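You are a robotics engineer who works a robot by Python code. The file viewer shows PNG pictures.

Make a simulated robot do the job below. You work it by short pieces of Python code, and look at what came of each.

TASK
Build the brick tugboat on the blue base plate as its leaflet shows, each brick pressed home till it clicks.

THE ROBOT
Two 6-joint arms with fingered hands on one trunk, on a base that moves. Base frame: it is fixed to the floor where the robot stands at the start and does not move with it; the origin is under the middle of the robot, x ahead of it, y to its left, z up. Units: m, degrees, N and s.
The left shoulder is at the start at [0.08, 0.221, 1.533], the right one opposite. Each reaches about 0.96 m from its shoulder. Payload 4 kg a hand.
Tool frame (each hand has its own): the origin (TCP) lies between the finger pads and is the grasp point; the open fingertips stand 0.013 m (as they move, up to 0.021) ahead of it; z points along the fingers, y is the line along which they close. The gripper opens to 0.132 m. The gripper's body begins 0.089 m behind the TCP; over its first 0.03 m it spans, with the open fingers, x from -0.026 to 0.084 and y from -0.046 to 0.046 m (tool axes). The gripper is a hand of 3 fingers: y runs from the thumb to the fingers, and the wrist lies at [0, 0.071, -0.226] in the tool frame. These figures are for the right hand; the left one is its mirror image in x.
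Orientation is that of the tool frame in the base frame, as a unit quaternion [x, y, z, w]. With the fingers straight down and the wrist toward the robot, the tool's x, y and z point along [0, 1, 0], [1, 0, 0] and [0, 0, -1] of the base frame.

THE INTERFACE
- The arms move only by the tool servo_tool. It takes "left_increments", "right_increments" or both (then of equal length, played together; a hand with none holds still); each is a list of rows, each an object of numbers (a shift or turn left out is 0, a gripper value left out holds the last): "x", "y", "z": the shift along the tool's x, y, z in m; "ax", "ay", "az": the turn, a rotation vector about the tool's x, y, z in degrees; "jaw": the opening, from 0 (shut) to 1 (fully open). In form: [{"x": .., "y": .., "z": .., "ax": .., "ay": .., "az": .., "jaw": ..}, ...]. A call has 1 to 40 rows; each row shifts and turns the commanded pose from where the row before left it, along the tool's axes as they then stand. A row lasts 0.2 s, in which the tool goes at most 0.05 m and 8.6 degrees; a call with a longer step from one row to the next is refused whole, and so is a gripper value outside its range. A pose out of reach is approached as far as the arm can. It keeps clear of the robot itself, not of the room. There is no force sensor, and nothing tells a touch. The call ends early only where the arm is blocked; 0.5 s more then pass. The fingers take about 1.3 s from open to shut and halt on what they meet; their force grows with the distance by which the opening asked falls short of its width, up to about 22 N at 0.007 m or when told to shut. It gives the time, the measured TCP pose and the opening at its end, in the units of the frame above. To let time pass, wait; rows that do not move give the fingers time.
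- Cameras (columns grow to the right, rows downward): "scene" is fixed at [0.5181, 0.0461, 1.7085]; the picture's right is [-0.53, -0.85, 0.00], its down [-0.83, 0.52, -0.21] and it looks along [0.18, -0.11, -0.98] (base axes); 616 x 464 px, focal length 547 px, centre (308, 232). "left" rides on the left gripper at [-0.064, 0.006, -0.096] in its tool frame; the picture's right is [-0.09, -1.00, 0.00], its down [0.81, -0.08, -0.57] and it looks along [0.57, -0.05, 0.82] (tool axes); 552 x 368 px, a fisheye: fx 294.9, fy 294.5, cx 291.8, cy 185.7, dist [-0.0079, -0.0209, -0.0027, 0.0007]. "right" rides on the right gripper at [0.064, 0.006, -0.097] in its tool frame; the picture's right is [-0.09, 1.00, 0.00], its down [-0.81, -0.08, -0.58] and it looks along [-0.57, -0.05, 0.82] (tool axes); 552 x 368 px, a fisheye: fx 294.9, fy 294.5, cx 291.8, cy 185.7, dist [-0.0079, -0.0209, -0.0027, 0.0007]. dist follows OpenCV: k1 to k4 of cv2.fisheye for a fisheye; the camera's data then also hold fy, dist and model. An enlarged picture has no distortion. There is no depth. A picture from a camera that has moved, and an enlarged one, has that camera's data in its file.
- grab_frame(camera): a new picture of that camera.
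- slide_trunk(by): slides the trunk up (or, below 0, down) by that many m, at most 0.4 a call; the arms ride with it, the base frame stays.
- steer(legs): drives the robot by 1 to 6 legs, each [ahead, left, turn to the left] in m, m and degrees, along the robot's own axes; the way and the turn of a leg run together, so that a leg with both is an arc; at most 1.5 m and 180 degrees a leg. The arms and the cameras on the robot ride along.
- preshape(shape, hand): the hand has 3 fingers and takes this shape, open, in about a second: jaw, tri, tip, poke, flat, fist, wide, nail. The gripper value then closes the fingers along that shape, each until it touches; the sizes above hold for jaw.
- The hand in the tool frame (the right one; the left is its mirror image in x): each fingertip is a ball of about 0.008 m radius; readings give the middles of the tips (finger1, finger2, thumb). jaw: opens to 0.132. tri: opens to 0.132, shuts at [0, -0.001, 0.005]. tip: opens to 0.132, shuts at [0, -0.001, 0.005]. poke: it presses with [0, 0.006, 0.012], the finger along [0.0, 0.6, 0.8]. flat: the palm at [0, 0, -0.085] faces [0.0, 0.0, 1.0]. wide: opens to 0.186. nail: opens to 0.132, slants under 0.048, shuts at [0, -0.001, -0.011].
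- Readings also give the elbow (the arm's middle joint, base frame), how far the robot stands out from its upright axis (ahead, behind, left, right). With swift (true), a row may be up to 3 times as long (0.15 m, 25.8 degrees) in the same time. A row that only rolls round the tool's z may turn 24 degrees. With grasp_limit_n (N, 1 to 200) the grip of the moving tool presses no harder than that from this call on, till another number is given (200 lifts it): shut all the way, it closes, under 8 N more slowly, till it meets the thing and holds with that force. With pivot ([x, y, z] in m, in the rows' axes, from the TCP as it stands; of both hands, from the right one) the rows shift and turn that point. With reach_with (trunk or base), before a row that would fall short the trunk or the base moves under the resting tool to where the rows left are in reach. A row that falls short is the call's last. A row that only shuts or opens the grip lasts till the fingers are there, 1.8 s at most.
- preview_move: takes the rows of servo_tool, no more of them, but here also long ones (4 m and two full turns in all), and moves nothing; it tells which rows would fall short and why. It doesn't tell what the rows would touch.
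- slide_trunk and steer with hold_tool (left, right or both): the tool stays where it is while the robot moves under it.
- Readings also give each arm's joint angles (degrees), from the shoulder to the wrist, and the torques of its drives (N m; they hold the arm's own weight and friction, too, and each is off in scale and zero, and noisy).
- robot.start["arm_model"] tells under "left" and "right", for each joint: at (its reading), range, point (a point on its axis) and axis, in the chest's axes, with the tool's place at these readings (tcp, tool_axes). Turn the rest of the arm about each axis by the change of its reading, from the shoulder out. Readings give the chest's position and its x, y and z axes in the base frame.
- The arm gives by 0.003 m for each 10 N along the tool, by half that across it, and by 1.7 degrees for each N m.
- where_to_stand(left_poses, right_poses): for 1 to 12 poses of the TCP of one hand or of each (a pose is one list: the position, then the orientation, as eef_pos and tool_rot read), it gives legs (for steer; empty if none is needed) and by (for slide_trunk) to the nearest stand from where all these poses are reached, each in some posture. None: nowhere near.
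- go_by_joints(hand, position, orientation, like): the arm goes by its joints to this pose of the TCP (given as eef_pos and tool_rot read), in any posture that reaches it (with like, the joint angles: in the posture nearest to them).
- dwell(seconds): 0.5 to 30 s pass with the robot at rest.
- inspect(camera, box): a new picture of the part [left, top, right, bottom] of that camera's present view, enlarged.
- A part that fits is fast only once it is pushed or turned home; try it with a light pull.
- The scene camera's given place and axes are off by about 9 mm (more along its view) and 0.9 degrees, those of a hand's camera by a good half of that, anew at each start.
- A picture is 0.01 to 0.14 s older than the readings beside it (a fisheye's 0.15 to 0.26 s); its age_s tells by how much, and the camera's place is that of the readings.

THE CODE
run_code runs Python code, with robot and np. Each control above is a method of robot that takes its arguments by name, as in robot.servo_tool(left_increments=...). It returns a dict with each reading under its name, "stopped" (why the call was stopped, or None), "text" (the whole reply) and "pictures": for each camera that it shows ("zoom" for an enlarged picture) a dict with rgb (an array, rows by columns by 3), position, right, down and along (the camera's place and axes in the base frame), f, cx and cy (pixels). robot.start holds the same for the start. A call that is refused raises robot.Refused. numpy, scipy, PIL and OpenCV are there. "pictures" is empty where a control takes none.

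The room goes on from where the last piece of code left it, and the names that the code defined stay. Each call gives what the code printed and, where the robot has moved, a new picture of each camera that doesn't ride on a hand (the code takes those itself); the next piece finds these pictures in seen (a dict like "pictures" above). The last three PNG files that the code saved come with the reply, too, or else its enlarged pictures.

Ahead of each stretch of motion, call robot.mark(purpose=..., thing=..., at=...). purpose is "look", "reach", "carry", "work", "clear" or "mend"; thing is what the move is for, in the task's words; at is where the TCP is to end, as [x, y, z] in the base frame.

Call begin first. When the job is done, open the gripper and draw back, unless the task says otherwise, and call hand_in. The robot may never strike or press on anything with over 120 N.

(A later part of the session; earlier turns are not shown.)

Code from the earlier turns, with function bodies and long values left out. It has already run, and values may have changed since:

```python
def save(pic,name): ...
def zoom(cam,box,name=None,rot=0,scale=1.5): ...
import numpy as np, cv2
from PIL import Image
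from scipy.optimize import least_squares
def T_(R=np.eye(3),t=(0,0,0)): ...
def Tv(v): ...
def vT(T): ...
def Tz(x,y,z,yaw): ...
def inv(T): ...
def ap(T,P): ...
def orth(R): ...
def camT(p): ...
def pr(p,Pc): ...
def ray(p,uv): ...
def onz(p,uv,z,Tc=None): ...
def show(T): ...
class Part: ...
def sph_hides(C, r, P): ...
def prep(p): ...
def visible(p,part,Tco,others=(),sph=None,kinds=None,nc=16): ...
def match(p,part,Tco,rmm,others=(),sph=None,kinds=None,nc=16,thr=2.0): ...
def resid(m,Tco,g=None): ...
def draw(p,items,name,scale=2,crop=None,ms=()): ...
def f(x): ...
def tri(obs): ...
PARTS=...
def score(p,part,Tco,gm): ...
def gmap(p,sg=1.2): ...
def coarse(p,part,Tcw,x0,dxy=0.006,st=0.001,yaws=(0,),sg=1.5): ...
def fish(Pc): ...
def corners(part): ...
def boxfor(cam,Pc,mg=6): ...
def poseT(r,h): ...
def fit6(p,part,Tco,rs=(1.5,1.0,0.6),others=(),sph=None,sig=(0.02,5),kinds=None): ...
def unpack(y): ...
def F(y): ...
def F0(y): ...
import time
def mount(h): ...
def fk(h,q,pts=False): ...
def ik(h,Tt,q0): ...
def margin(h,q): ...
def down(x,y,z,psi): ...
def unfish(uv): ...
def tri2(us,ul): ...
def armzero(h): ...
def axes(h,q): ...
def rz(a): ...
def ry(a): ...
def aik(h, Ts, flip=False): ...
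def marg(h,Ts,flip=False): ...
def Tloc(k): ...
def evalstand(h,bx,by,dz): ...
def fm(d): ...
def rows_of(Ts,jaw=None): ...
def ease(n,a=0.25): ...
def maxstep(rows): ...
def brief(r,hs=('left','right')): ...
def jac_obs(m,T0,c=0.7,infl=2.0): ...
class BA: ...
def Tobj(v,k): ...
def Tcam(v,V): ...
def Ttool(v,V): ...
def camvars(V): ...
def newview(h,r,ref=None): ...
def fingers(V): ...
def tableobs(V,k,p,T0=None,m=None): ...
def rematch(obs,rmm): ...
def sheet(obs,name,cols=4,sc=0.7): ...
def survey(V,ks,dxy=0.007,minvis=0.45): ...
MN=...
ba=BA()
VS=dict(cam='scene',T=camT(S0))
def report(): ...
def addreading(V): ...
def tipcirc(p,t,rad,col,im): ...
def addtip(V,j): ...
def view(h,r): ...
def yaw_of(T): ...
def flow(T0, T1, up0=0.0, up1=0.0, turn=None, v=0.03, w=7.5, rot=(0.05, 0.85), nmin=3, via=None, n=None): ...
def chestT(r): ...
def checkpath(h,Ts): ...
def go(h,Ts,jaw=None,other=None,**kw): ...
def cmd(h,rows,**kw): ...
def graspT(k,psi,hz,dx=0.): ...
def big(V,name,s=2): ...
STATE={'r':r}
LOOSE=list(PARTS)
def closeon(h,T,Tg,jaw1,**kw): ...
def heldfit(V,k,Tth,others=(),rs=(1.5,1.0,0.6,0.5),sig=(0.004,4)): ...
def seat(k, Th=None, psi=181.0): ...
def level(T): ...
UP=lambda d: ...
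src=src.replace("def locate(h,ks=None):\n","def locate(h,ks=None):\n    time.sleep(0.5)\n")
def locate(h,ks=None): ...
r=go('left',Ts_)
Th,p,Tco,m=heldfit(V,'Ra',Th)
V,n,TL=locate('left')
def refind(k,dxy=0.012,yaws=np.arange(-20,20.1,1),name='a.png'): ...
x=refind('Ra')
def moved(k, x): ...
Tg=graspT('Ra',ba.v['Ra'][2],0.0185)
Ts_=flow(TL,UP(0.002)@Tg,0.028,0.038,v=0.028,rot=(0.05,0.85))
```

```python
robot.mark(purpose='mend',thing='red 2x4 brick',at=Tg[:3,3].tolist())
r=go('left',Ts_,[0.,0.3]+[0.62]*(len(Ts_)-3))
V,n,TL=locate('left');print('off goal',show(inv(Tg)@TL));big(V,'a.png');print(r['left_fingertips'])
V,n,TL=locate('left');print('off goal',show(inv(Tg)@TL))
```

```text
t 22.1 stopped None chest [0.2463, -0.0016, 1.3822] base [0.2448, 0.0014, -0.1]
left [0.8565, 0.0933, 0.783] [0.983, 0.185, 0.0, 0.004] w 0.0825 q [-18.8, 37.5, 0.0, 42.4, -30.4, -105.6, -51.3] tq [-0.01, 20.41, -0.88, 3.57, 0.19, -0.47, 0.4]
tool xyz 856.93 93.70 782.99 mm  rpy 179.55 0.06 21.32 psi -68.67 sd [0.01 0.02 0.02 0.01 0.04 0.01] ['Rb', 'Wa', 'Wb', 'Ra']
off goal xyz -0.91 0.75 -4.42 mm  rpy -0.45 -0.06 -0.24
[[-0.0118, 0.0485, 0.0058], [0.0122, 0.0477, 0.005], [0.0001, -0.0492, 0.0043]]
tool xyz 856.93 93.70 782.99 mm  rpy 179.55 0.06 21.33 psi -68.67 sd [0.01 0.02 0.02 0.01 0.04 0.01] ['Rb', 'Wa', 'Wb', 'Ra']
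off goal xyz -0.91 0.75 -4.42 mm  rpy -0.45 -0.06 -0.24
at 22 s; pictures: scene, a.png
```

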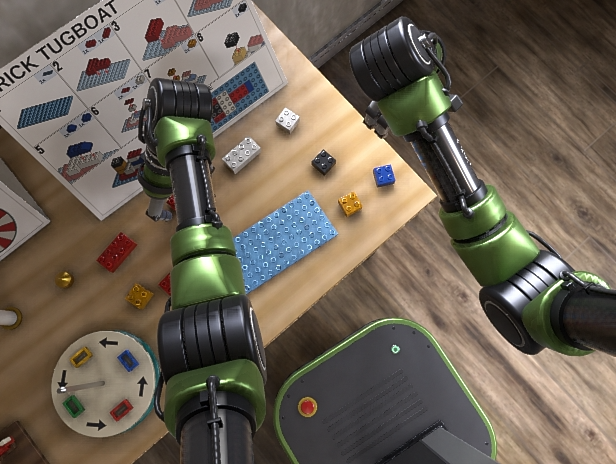

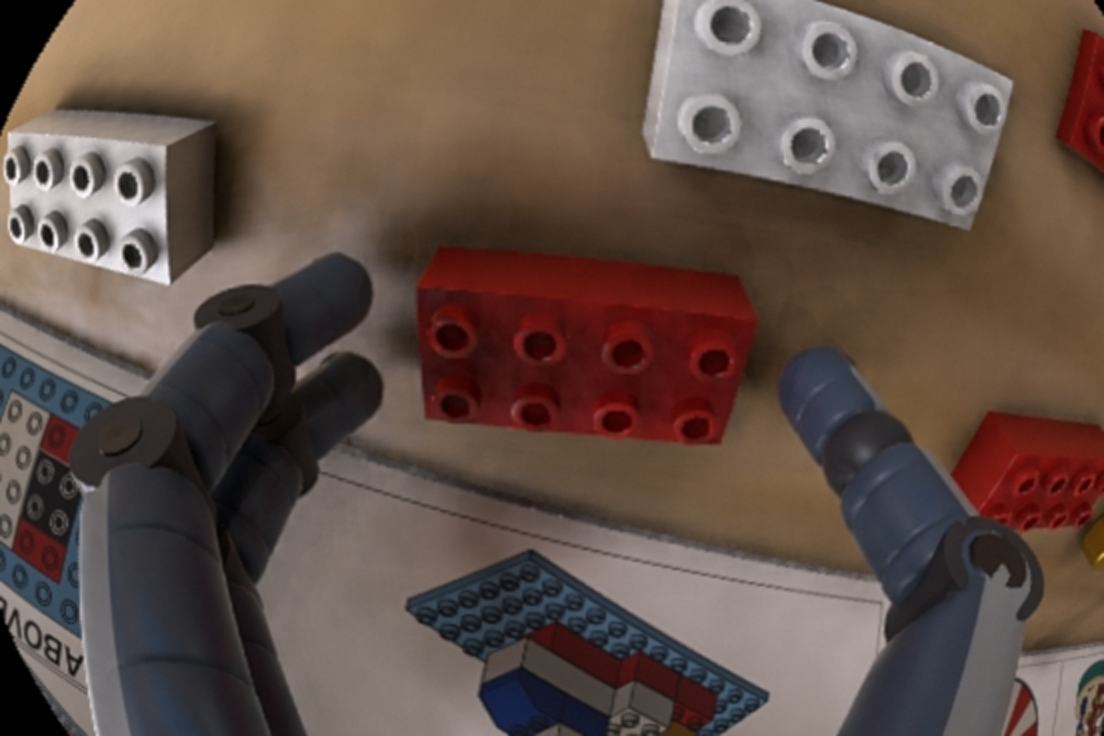

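```python
rows=rows_of([TL,Tg],[0.55])+[{'jaw':0.55},{'jaw':0.0}]
r=cmd('left',rows,grasp_limit_n=7);print(r['left_fingertips'])
LOOSE.remove('Ra')
V,n,TL=locate('left');print('off goal',show(inv(Tg)@TL))
Th,p,Tco,m=heldfit(V,'Ra',inv(TL)@Tobj(ba.v,'Ra'));print('world',show(TL@Th))
draw(p,[(PARTS['Ra'],Tco)],'a.png',2)
time.sleep(2);V,n,TL=locate('left')
Th,p,Tco,m=heldfit(V,'Ra',Th);print('world',show(TL@Th));big(V,'b.png')
```

```text
t 24.0 stopped None chest [0.2463, -0.0016, 1.3822] base [0.2448, 0.0014, -0.1]
left [0.8575, 0.0941, 0.7796] [0.984, 0.181, 0.0, -0.003] w 0.0598 q [-19.0, 38.5, 0.0, 39.7, -30.9, -104.4, -50.8] tq [-0.09, 19.98, -0.86, 3.79, 0.06, -0.61, 0.39]
[[-0.0126, 0.0389, 0.0046], [0.0118, 0.0395, 0.0043], [-0.0001, -0.0366, 0.0045]]
tool xyz 857.82 94.65 778.41 mm  rpy -179.71 0.04 20.81 psi -69.19 sd [0.01 0.03 0.02 0.02 0.04 0.01] ['Rb', 'Wa', 'Wb']
off goal xyz 0.27 0.18 0.16 mm  rpy 0.29 -0.04 0.28
in hand xyz -0.18 0.62 17.95 mm  rpy -179.93 0.23 89.85 res 0.28 n 330 sd [0.06 0.07 0.08 0.13 0.16 0.11]
world xyz 857.82 94.09 760.46 mm  rpy 0.03 0.05 -69.04
tool xyz 857.82 94.65 778.41 mm  rpy -179.71 0.04 20.81 psi -69.19 sd [0.01 0.03 0.02 0.02 0.04 0.01] ['Rb', 'Wa', 'Wb']
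in hand xyz -0.19 0.64 17.97 mm  rpy -179.97 0.26 89.88 res 0.30 n 330 sd [0.06 0.07 0.07 0.13 0.16 0.11]
world xyz 857.82 94.07 760.44 mm  rpy -0.01 0.02 -69.07
at 24 s; pictures: scene, a.png, b.png
```

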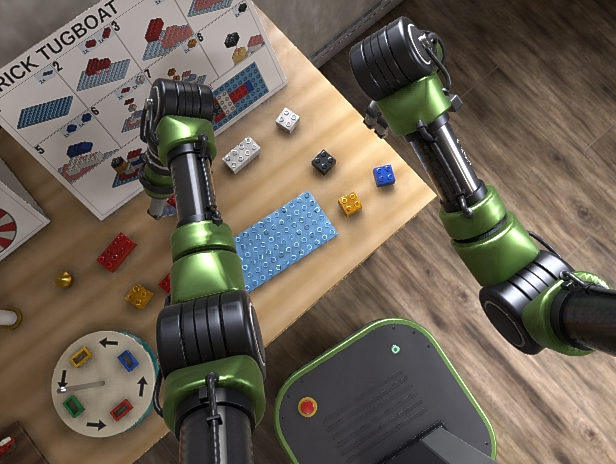

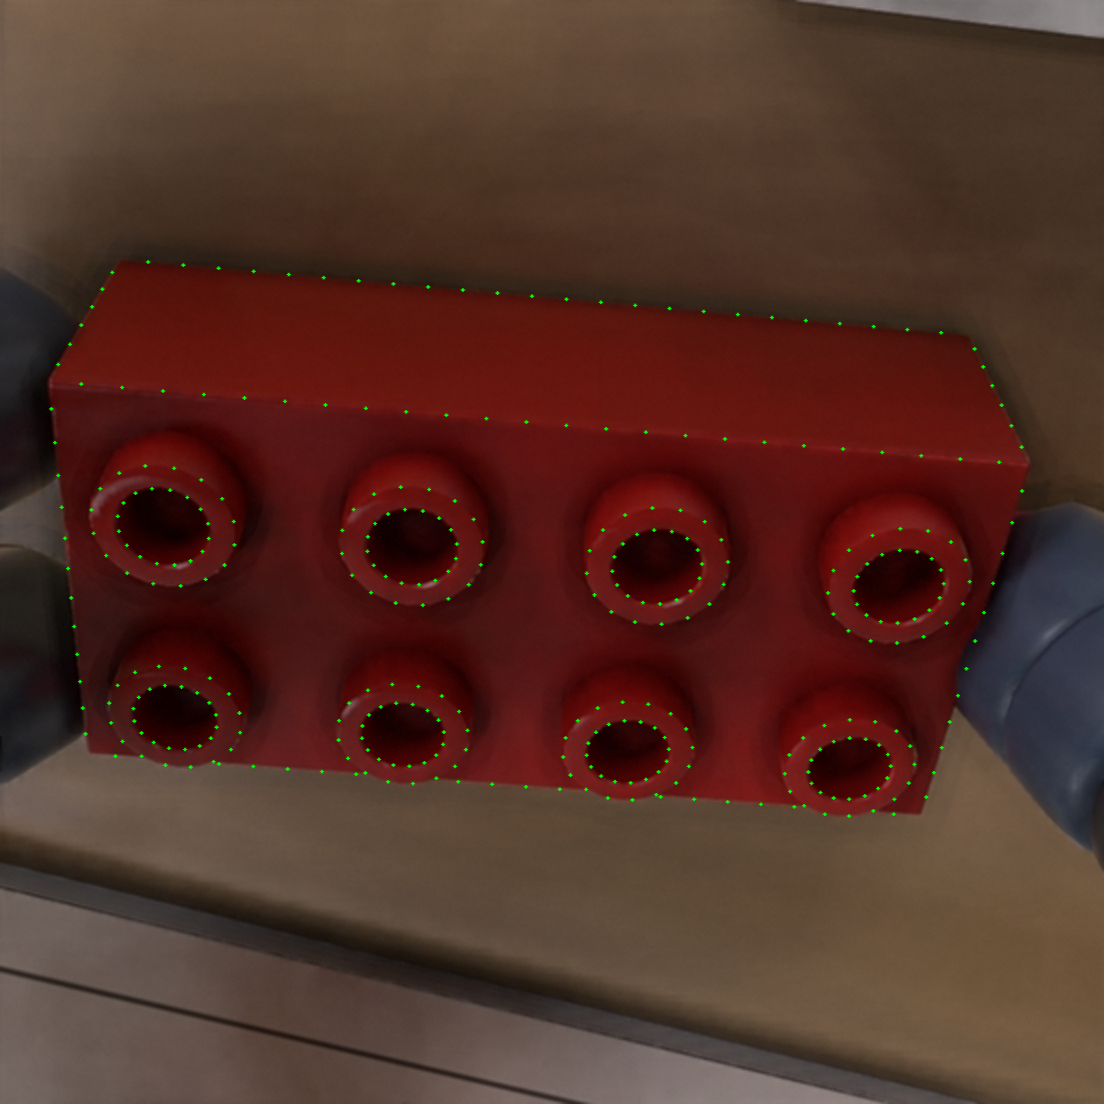

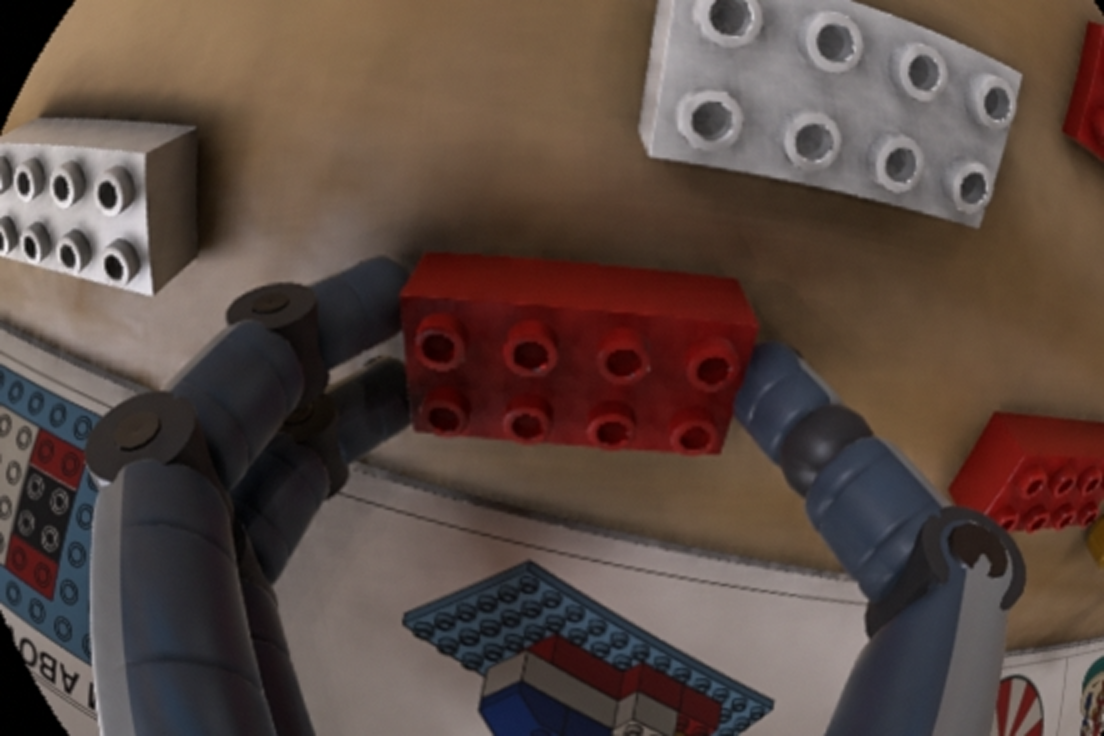

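```python
robot.mark(purpose='carry',thing='red 2x4 brick',at=[0.701,0.017,0.794])
r=cmd('left',[{'z':-0.004},{'z':-0.007},{'z':-0.007}]);print(r['left_fingertips'])
V,n,TL=locate('left')
Th,p,Tco,m=heldfit(V,'Ra',Th);print('world',show(TL@Th));big(V,'b.png')
```

```text
t 25.1 stopped None chest [0.2461, -0.0016, 1.3822] base [0.2448, 0.0014, -0.1]
left [0.855, 0.0937, 0.7971] [0.984, 0.181, 0.0, -0.003] w 0.0593 q [-19.1, 36.9, 0.0, 45.6, -31.5, -108.1, -53.0] tq [-0.53, 19.82, -0.93, 4.15, 0.02, -0.67, 0.34]
[[-0.0126, 0.0389, 0.0046], [0.0118, 0.0395, 0.0043], [-0.0001, -0.0366, 0.0045]]
tool xyz 857.17 93.77 794.37 mm  rpy -179.75 0.01 20.81 psi -69.19 sd [0.02 0.03 0.02 0.02 0.05 0.01] ['Rb', 'Wa', 'Wb']
in hand xyz -0.17 1.13 17.61 mm  rpy -180.00 -0.06 89.91 res 0.24 n 332 sd [0.05 0.07 0.07 0.13 0.15 0.11]
world xyz 857.38 92.72 776.76 mm  rpy -0.00 0.32 -69.09
at 25 s; pictures: scene, b.png
```

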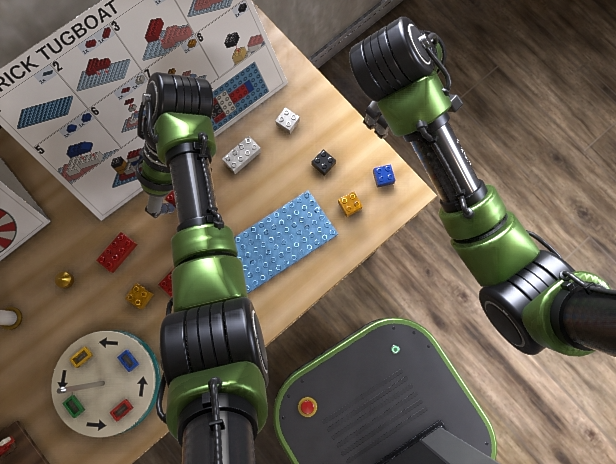

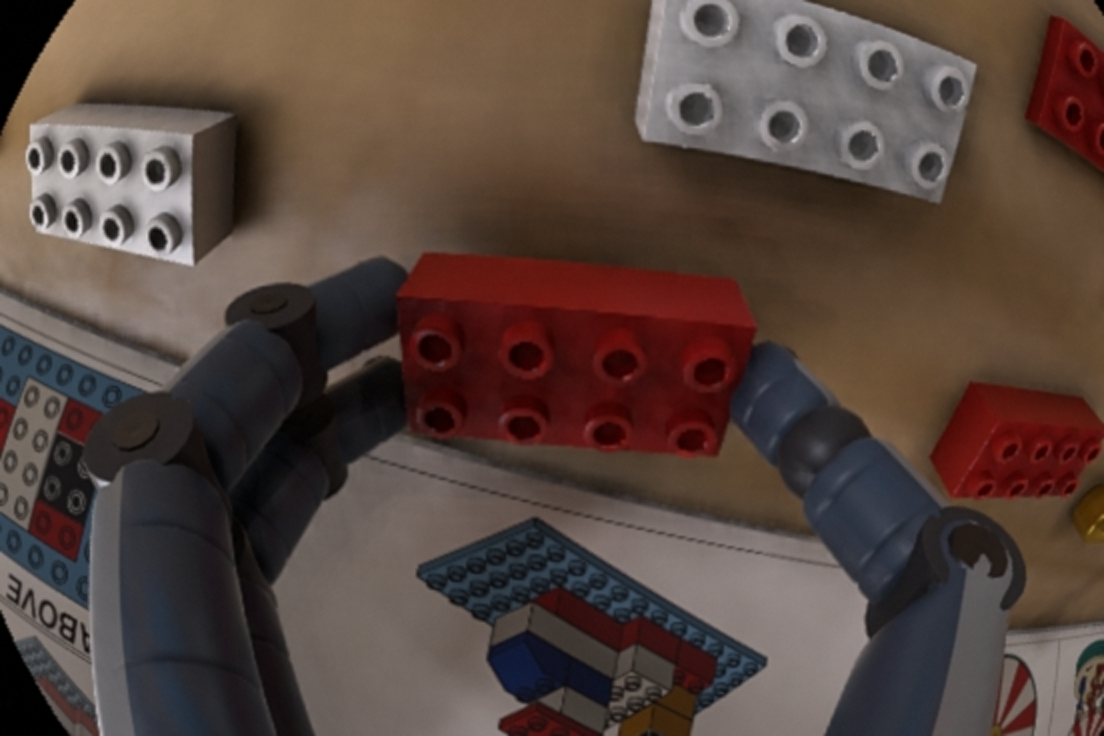

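```python
Tg=UP(0.012)@seat('Ra',Th)@inv(Th);print(show(Tg),yaw_of(Tg))
Ts_=flow(TL,Tg,0.024,0.022,v=0.028,rot=(0.06,0.92));checkpath('left',Ts_)
r=go('left',Ts_);print(r['left_fingertips'])
time.sleep(0.5)
V=view('left',r);big(V,'b.png')
Th,p,Tco,m=heldfit(V,'Ra',Th)
```

```text
xyz 700.86 16.39 796.08 mm  rpy 179.94 0.00 -88.82 -178.82019734922264
left rows 19 margin 4.8 at 3 q [-20.0, 34.0, -0.0, 54.0, -34.0, -110.0, -61.0]
t 29.2 stopped None chest [0.2454, 0.0005, 1.3826] base [0.2448, 0.0014, -0.1]
left [0.7016, 0.017, 0.7962] [0.716, -0.698, 0.001, -0.001] w 0.0593 q [-33.8, -2.2, 0.0, 101.3, -24.1, -66.4, -141.4] tq [-0.1, 8.1, -0.89, 5.09, 0.08, 0.3, 0.41]
[[-0.0126, 0.0389, 0.0046], [0.0118, 0.0395, 0.0043], [-0.0001, -0.0366, 0.0045]]
in hand xyz -0.13 1.10 17.67 mm  rpy 179.99 -0.08 89.86 res 0.29 n 332 sd [0.06 0.07 0.08 0.13 0.16 0.11]
at 29 s; pictures: scene, b.png
```

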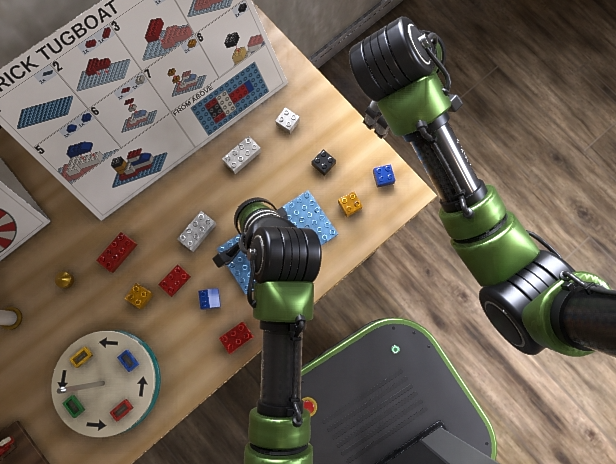

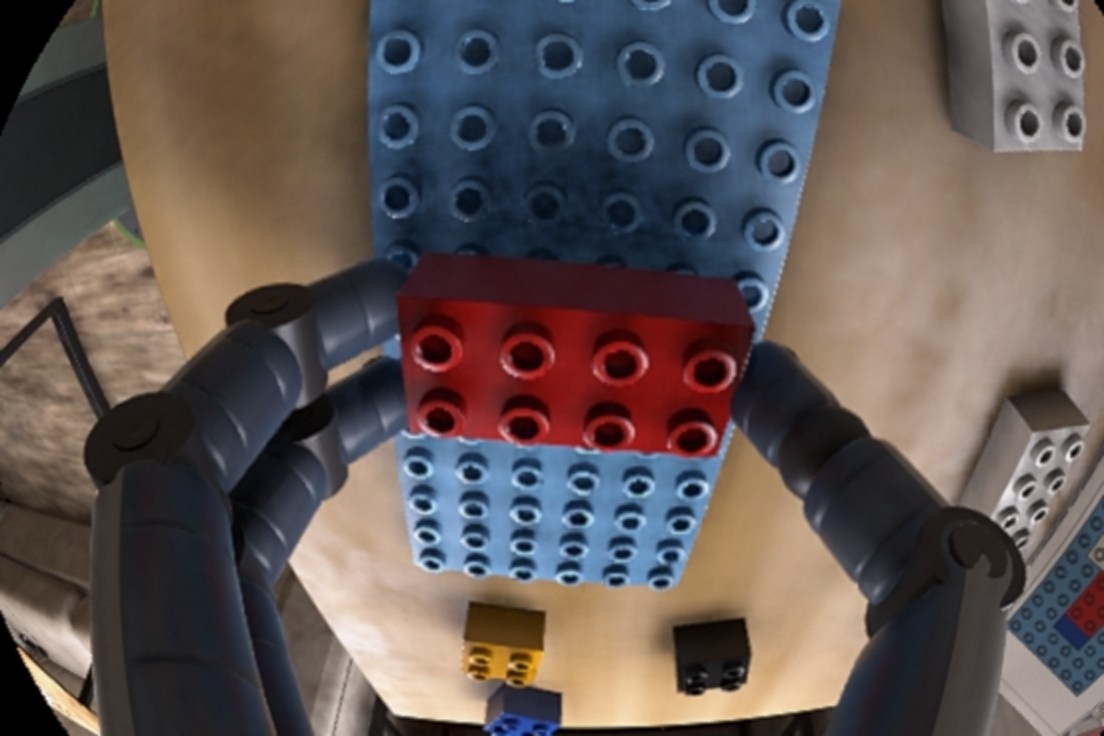

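```python
lib9=r'''
def asm_items(): return [('base',np.eye(4))]+[(k,Tloc(k)) for k in PLACED]
def asmfit(V,held=None,Tcb=None,name=None,rs=(2.0,1.2,0.7,0.5),search=0.004):
    h=V['cam'];sph=fingers(V) if h!='scene' else None
    if Tcb is None: Tcb=inv(Tcam(ba.v,V))@Tobj(ba.v,'base')
    its=asm_items();pics=[]
    for x0,x1 in((-0.096,-0.02),(-0.035,0.035),(0.02,0.096)):
        Pb=np.array([(x,y,z) for x in(x0,x1) for y in(-0.048,0.048) for z in(0.,0.012)]+[tuple(c) for k,T in its[1:] for c in ap(T,corners(PARTS[k])) if x0<c[0]<x1])
        b=boxfor(h,ap(Tcb,Pb),2)
        if b and (b[3]-b[1])>25: pics.append(zoom(h,b))
    def oth(k,Tcb): return [(PARTS[q],Tcb@T) for q,T in its if q!=k]+([(PARTS[held[0]],held[1])] if held else [])
    if search:
        g=np.arange(-search,search+1e-6,0.0008);D=np.array([(x,y,z) for x in g for y in g for z in(-0.0016,0,0.0016)]);sc=0
        for p in pics:
            gm=gmap(p,2.5)
            for k,T in its:
                idx,P,_,_=visible(p,PARTS[k],Tcb@T,oth(k,Tcb),sph,[0,1,2])
                if len(idx)<10: continue
                uv=(pr(p,ap(Tcb,ap(T,P[idx])[None]+D[:,None]))-.5).astype(np.float32);sc=sc+cv2.remap(gm,uv[...,0],uv[...,1],cv2.INTER_LINEAR).sum(1)
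        Tcb=Tcb@T_(t=D[sc.argmax()])
    T0=Tcb
    for rmm in rs:
        ms=[]
        for p in pics:
            for k,T in its:
                m=match(p,PARTS[k],Tcb@T,rmm,oth(k,Tcb),sph)
                if m is not None and len(m['idx'])>5: ms.append((m,T,k))
        s=least_squares(lambda y:np.concatenate([resid(m,T0@Tv(y)@T)*m['w'] for m,T,k in ms]+[y[:3]/0.004,y[3:]/np.radians(0.1)]),vT(inv(T0)@Tcb),loss='cauchy',f_scale=0.6,x_scale=[.001]*3+[.01]*3)
        Tcb=T0@Tv(s.x)
    print('asm res %.2f n %d'%(np.median(abs(s.fun)),len(s.fun)),'| plate in world',show(Tcam(ba.v,V)@Tcb))
    if name: Image.fromarray(np.hstack([draw(p,[(PARTS[k],Tcb@T) for k,T in its]+([(PARTS[held[0]],held[1],(255,255,0))] if held else []),None,1) for p in pics])).save(name)
    return Tcb
def gauge(h,k,Th,name='a.png',**kw):
    # held part against its seat
    time.sleep(0.5);V=view(h,STATE['r']);Tct=inv(MN[h]@Tv(ba.v[h]))
    Tcb0=inv(Tcam(ba.v,V))@Tobj(ba.v,'base')
    Th,p,Tco,m=heldfit(V,k,Th,[(PARTS[q],Tcb0@Tloc(q)) for q in PLACED],**kw)
    Tcb=asmfit(V,(k,Tco),name=name)
    per=360 if k=='S' else 90 if PARTS[k].nx==2 else 180
    S=min([Tloc(k)@Tz(0,0,0,a) for a in range(0,360,per)],key=lambda S:np.linalg.norm(vT(inv(Tcb@S)@Tco)[3:]))
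    Tt=inv(Tcb)@Tct;Tb=inv(Tcb)@Tco
    E=T_(Tb[:3,:3]@S[:3,:3].T,Tb[:3,3]-S[:3,3])
    print('OFF SEAT (plate axes)',show(E),'| tool z over home %.2f'%((Tt[2,3]-S[2,3])*1000))
    return dict(V=V,Th=Th,Tt=Tt,Tb=Tb,S=S,E=E,p=p,Tco=Tco,Tcb=Tcb,h=h,k=k)
def aim(g,dz): return UP(dz)@g['S']@inv(g['Th'])
'''
open('lib9.py','w').write(lib9);exec(lib9)
PLACED=[];LOOSE.remove('base')
g=gauge('left','Ra',Th)
```

```text
in hand xyz -0.13 1.11 17.66 mm  rpy 180.00 -0.07 89.87 res 0.27 n 331 sd [0.06 0.07 0.08 0.13 0.16 0.11]
asm res 0.23 n 2754 | plate in world xyz 699.26 -0.95 758.53 mm  rpy -0.03 -0.00 -88.70
OFF SEAT (plate axes) xyz -1.03 0.37 14.96 mm  rpy 0.19 0.06 0.33 | tool z over home 32.62
at 29 s; pictures: a.png
```

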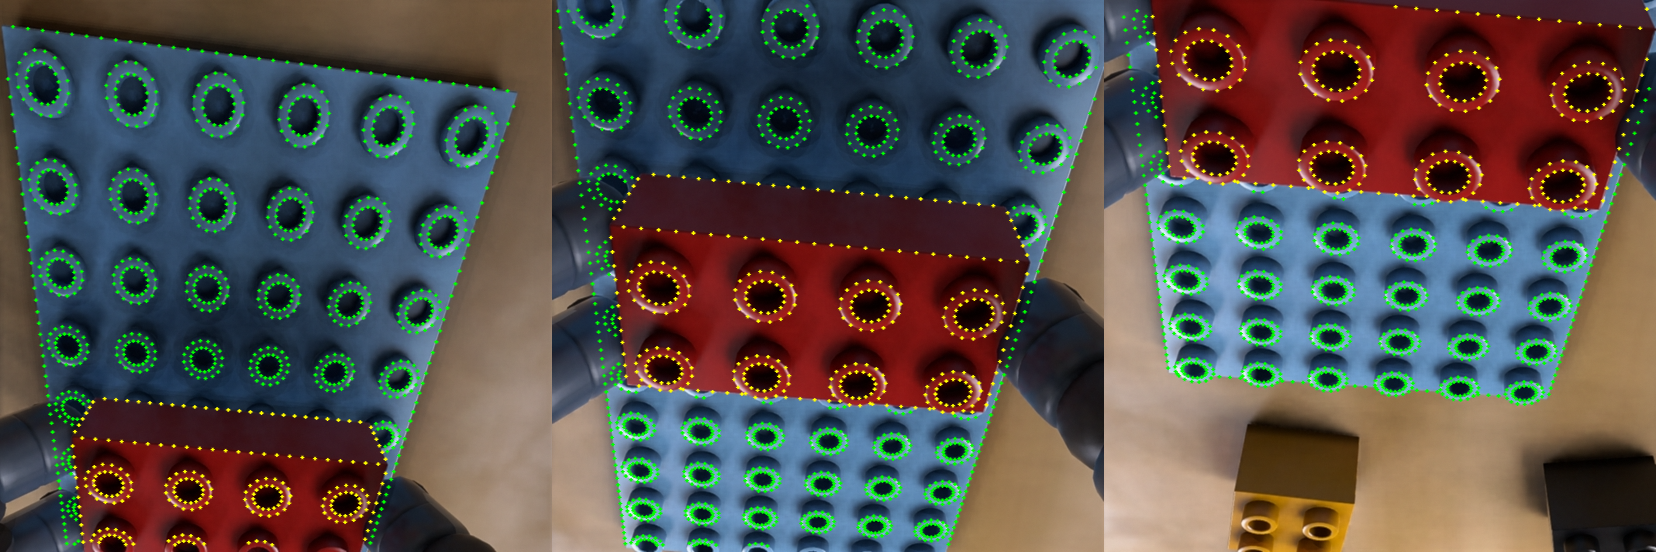

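```python
def lin(T0,T1,n):
    v=vT(inv(T0)@T1);return [T0@Tv(v*s) for s in np.linspace(0,1,n+1)]
r=go('left',lin(g['Tt'],aim(g,0.0058),2))
g=gauge('left','Ra',g['Th'])
```

```text
t 30.0 stopped None chest [0.2453, 0.0004, 1.3827] base [0.2448, 0.0014, -0.1]
left [0.6994, 0.0147, 0.7885] [0.713, -0.701, 0.0, -0.001] w 0.0593 q [-34.1, -2.2, 0.0, 99.9, -24.3, -65.1, -141.0] tq [-0.08, 7.73, -1.12, 4.54, 0.19, 0.26, 0.4]
in hand xyz -0.16 1.10 17.62 mm  rpy 179.98 -0.10 89.85 res 0.24 n 331 sd [0.06 0.07 0.07 0.12 0.16 0.11]
asm res 0.24 n 3147 | plate in world xyz 699.33 -0.64 758.63 mm  rpy 0.05 0.07 -88.80
OFF SEAT (plate axes) xyz 0.64 -1.14 5.36 mm  rpy 0.17 0.11 -0.13 | tool z over home 22.98
at 30 s; pictures: scene, a.png
```

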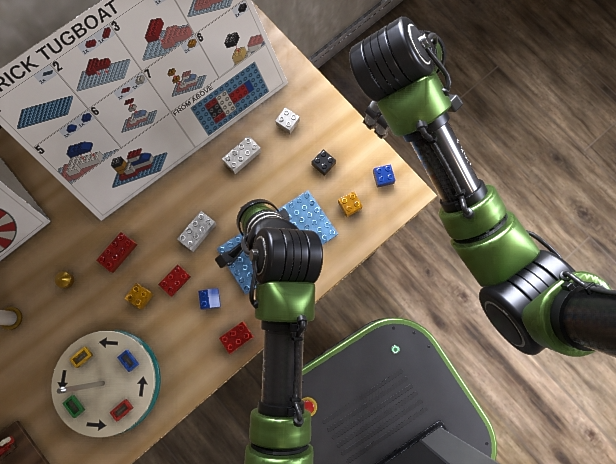

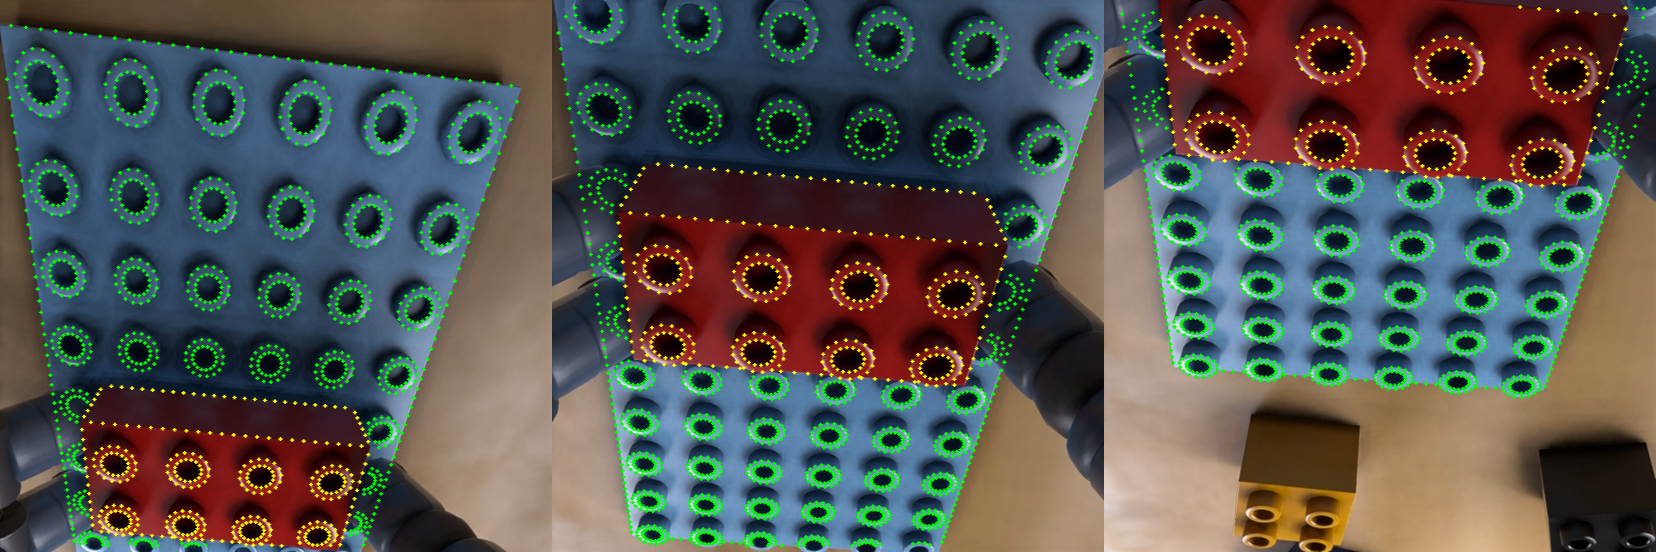

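```python
r=go('left',[g['Tt'],aim(g,0.0050)])
g=gauge('left','Ra',g['Th'],None)
```

```text
t 30.6 stopped None chest [0.2453, 0.0004, 1.3826] base [0.2448, 0.0014, -0.1]
left [0.7017, 0.0159, 0.7878] [0.713, -0.701, 0.001, 0.002] w 0.0593 q [-33.5, -2.1, 0.0, 99.7, -23.5, -64.9, -141.5] tq [0.78, 8.79, -0.88, 5.14, 0.14, 0.16, 0.26]
in hand xyz -0.19 1.09 17.43 mm  rpy 179.83 -0.25 89.83 res 0.21 n 331 sd [0.05 0.07 0.07 0.12 0.15 0.11]
asm res 0.24 n 3218 | plate in world xyz 700.66 -0.10 759.58 mm  rpy -0.15 -0.07 -88.75
OFF SEAT (plate axes) xyz 0.56 -0.63 3.99 mm  rpy 0.10 -0.04 -0.10 | tool z over home 21.42
at 31 s; pictures: scene, 191_zoom.png, 192_zoom.png, 193_zoom.png
```

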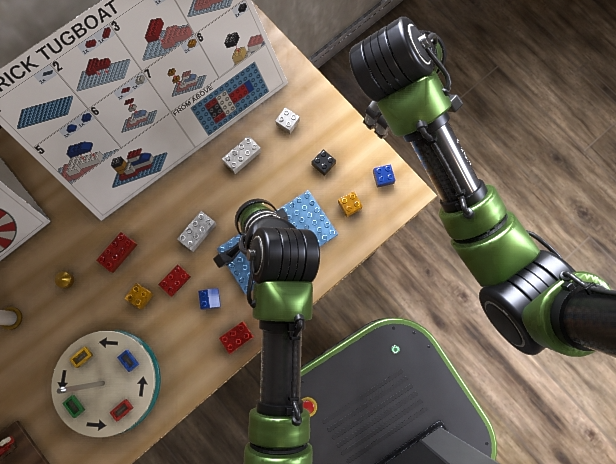

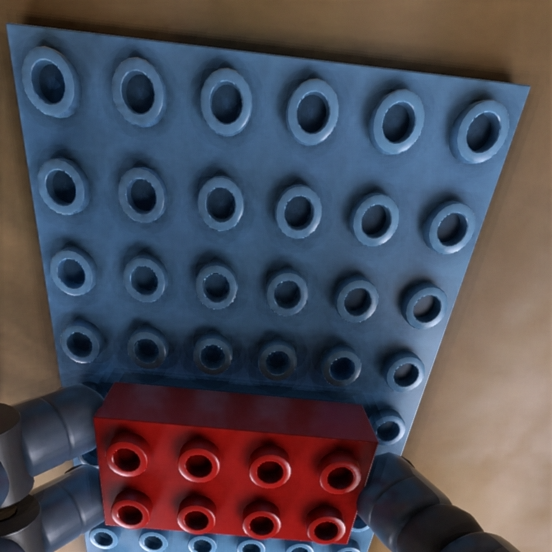

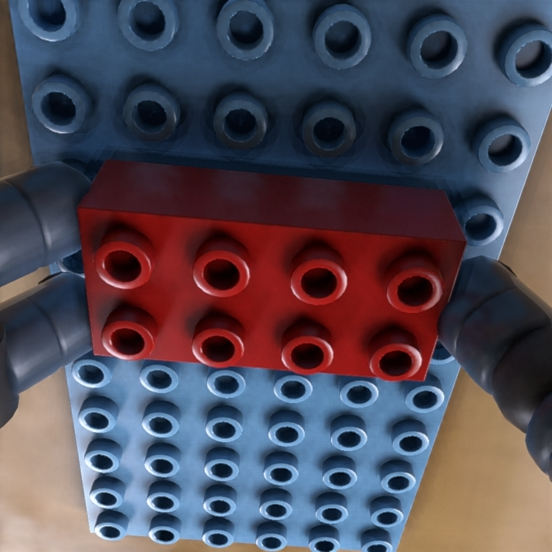

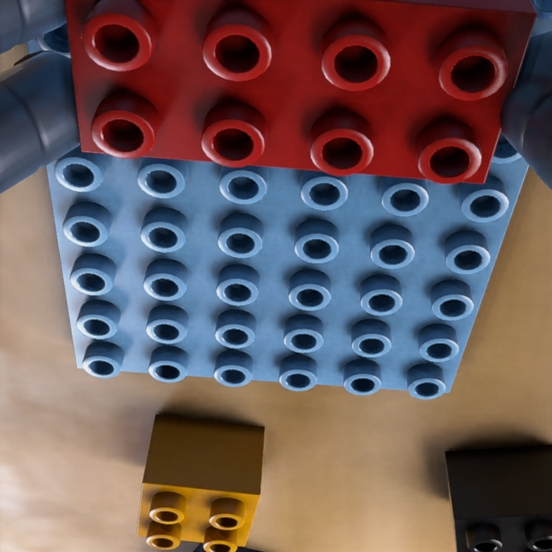

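```python
robot.mark(purpose='work',thing='red 2x4 brick',at=[0.701,0.0165,0.783])
T1=T_(t=(-0.0004,0.0004,-0.0045))@g['Tt']
r=go('left',lin(g['Tt'],T1,3));print(r['left_fingertips'])
g=gauge('left','Ra',g['Th'])
```

```text
t 31.4 stopped None chest [0.2436, -0.0011, 1.3836] base [0.2448, 0.0015, -0.1]
left [0.702, 0.0162, 0.7853] [0.714, -0.701, 0.002, 0.003] w 0.0595 q [-33.4, -2.0, 0.0, 99.4, -23.5, -64.5, -141.4] tq [0.19, 6.87, -1.1, 2.38, 0.3, 0.2, 0.4]
[[-0.0126, 0.0389, 0.0046], [0.0118, 0.0395, 0.0043], [0.0002, -0.0367, 0.0028]]
in hand xyz -0.29 1.43 16.90 mm  rpy 179.59 -0.16 89.80 res 0.23 n 328 sd [0.06 0.07 0.07 0.12 0.16 0.11]
asm res 0.25 n 3117 | plate in world xyz 699.65 -1.33 761.18 mm  rpy 0.06 -0.09 -88.94
OFF SEAT (plate axes) xyz 0.02 -0.00 3.28 mm  rpy -0.03 0.10 0.04 | tool z over home 20.18
at 31 s; pictures: scene, a.png
```

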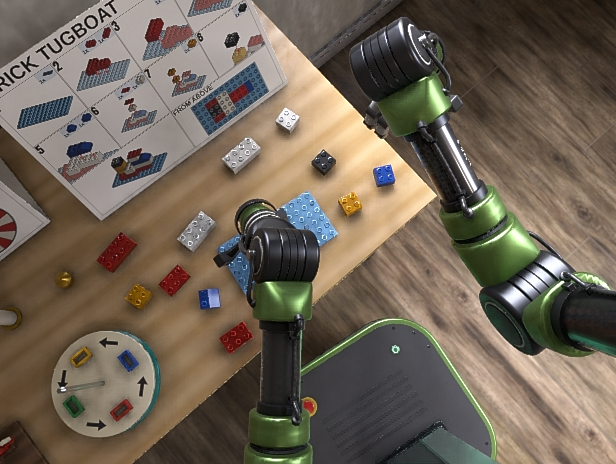

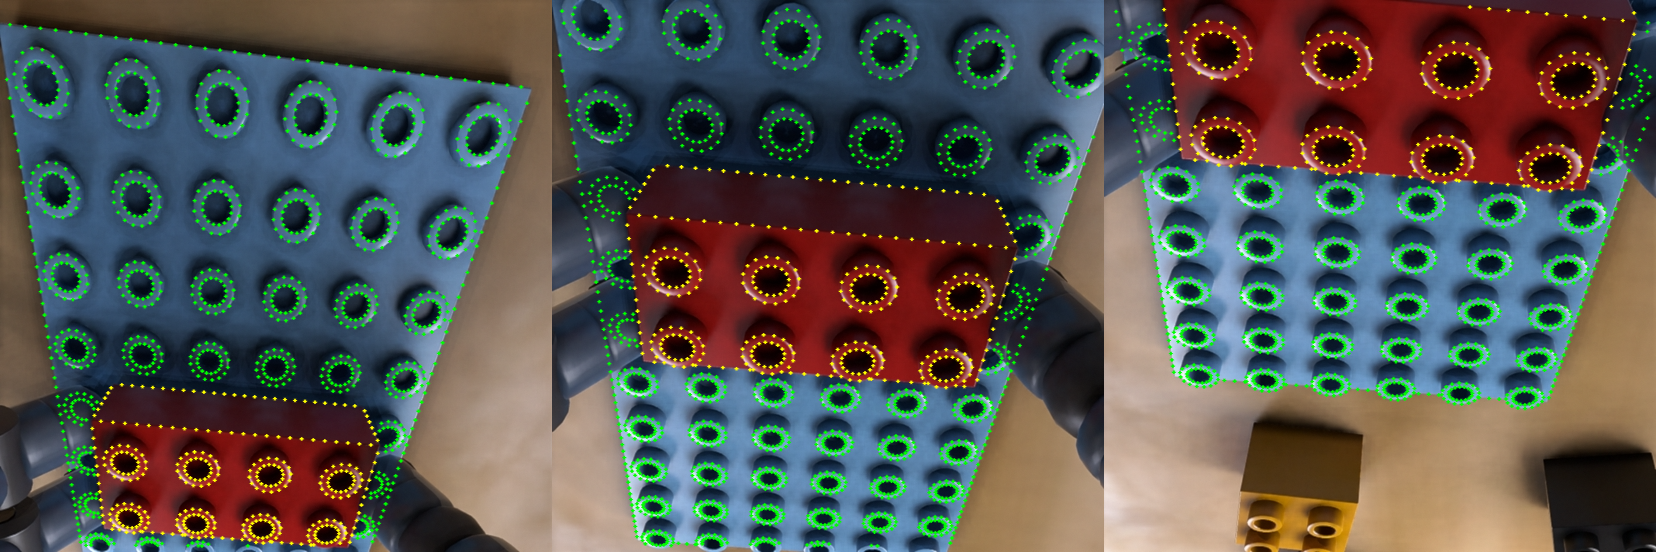

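```python
r=cmd('left',[{'z':0.001},{'z':0.002},{'z':0.002}],grasp_limit_n=14);print(r['left_fingertips'])
g=gauge('left','Ra',g['Th'])
```

```text
t 32.2 stopped None chest [0.2427, -0.0006, 1.383] base [0.2448, 0.0015, -0.1]
left [0.703, 0.0154, 0.7865] [0.713, -0.701, 0.003, 0.002] w 0.0589 q [-33.4, -2.0, 0.0, 99.1, -23.5, -64.2, -141.4] tq [0.63, 3.68, -0.88, -0.39, 0.61, 0.05, 0.5]
[[-0.0126, 0.0389, 0.0046], [0.0118, 0.0395, 0.0043], [-0.0006, -0.0357, 0.0033]]
in hand xyz -0.43 1.92 16.15 mm  rpy 179.21 -0.21 89.78 res 0.21 n 326 sd [0.05 0.07 0.07 0.12 0.15 0.11]
asm res 0.24 n 3258 | plate in world xyz 699.08 -0.73 758.85 mm  rpy 0.02 0.06 -88.83
OFF SEAT (plate axes) xyz 0.04 0.00 3.01 mm  rpy 0.12 0.42 0.04 | tool z over home 19.16
at 32 s; pictures: scene, a.png
```

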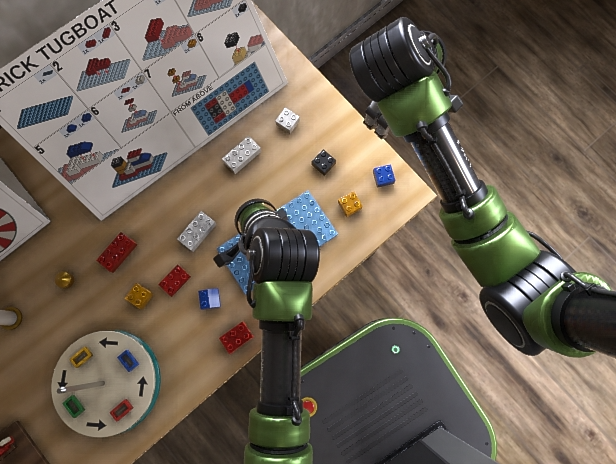

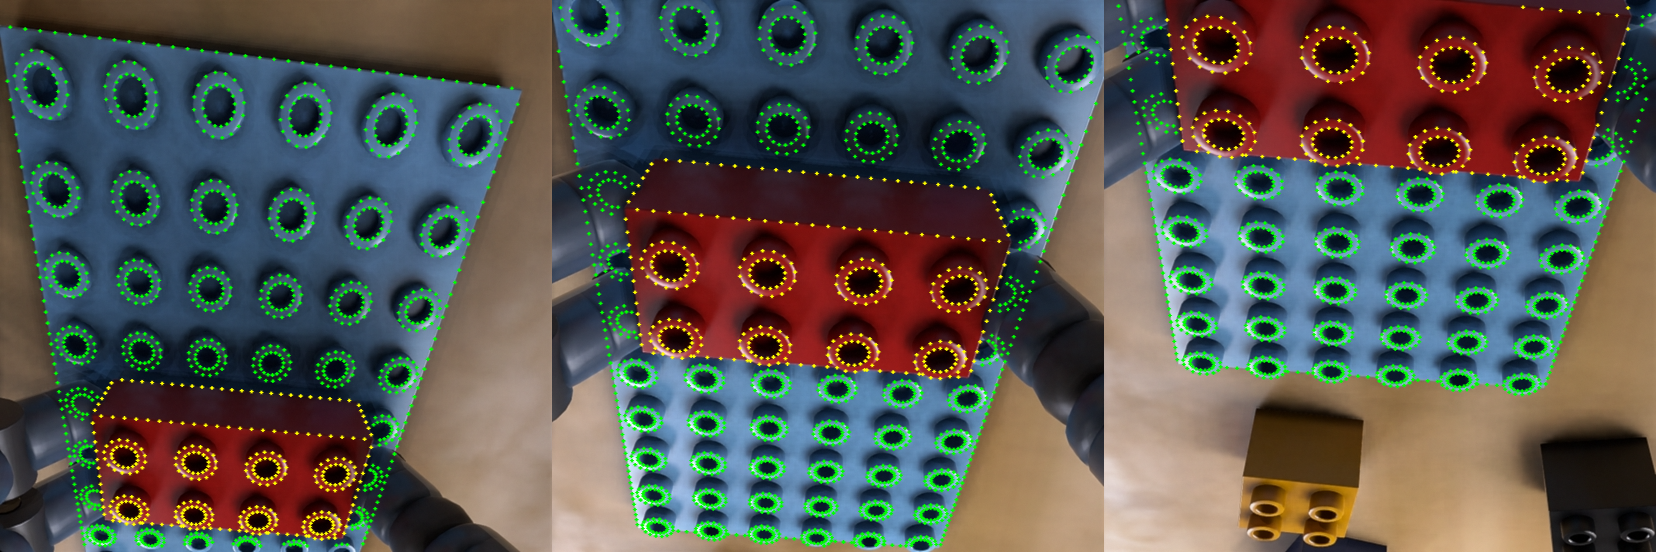

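```python
r=cmd('left',[{'z':0.002},{'z':0.002},{'z':0.002}],grasp_limit_n=20);print(r['left_fingertips'])
g=gauge('left','Ra',g['Th'])
```

```text
t 32.9 stopped None chest [0.2429, -0.0004, 1.3836] base [0.2448, 0.0015, -0.1]
left [0.7014, 0.0151, 0.7836] [0.713, -0.702, 0.004, 0.004] w 0.0589 q [-33.2, -1.8, 0.0, 98.6, -23.3, -63.8, -141.4] tq [0.67, 1.04, -0.88, -4.2, 0.62, -0.05, 0.4]
[[-0.0118, 0.0408, 0.0041], [0.0117, 0.0407, 0.0041], [0.0004, -0.0349, 0.0032]]
in hand xyz -0.58 2.14 15.19 mm  rpy 178.61 -0.77 89.77 res 0.25 n 329 sd [0.06 0.07 0.07 0.12 0.15 0.11]
asm res 0.25 n 3254 | plate in world xyz 700.11 -0.22 760.27 mm  rpy -0.14 -0.01 -88.83
OFF SEAT (plate axes) xyz 0.02 0.02 2.34 mm  rpy 0.75 0.94 0.02 | tool z over home 17.54
at 33 s; pictures: scene, a.png
```

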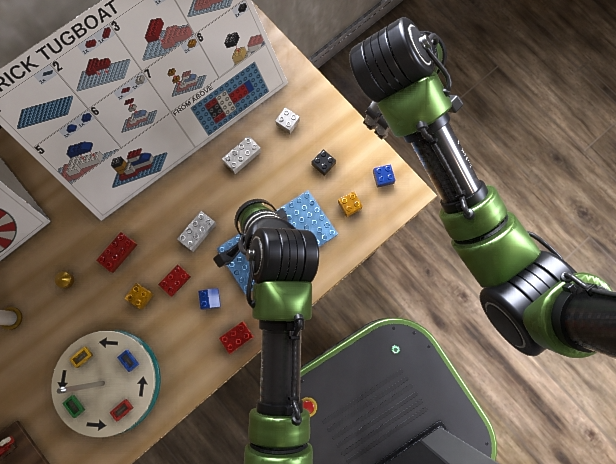

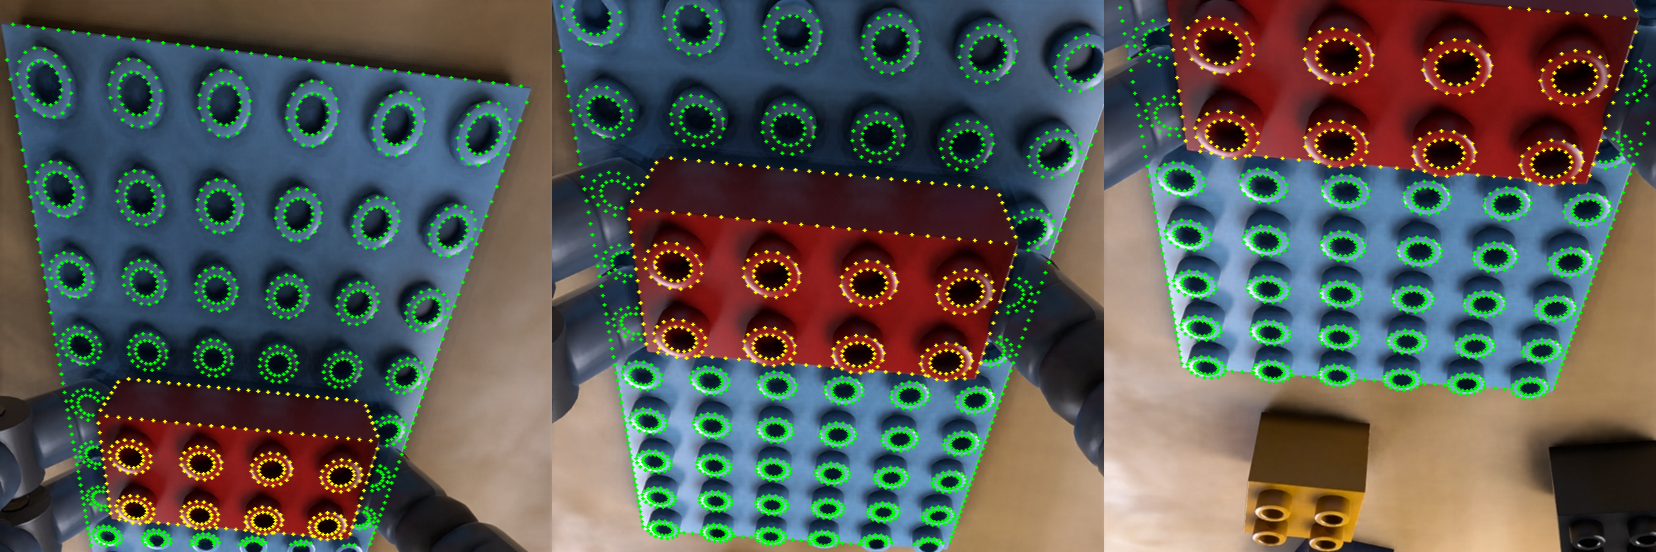

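```python
r=cmd('left',[{'z':0.002},{'z':0.002},{'z':0.002}]);print(r['left_fingertips'])
g=gauge('left','Ra',g['Th'])
```

```text
t 33.8 stopped None chest [0.2396, 0.0005, 1.3823] base [0.2448, 0.0015, -0.1]
left [0.7023, 0.0159, 0.7835] [0.712, -0.702, 0.002, 0.004] w 0.0591 q [-33.1, -1.4, 0.0, 98.0, -23.1, -63.8, -141.6] tq [-0.69, -3.18, -0.98, -9.37, 1.97, 0.15, 0.84]
[[-0.0118, 0.0408, 0.0041], [0.011, 0.0396, 0.004], [0.0004, -0.0349, 0.0032]]
in hand xyz -0.63 2.64 14.87 mm  rpy 178.60 -0.58 89.72 res 0.24 n 327 sd [0.06 0.07 0.07 0.12 0.16 0.12]
asm res 0.24 n 3189 | plate in world xyz 700.44 -0.40 761.25 mm  rpy 0.10 0.06 -88.80
OFF SEAT (plate axes) xyz 0.04 0.01 1.93 mm  rpy 0.27 0.92 0.01 | tool z over home 16.79
at 34 s; pictures: scene, a.png
```

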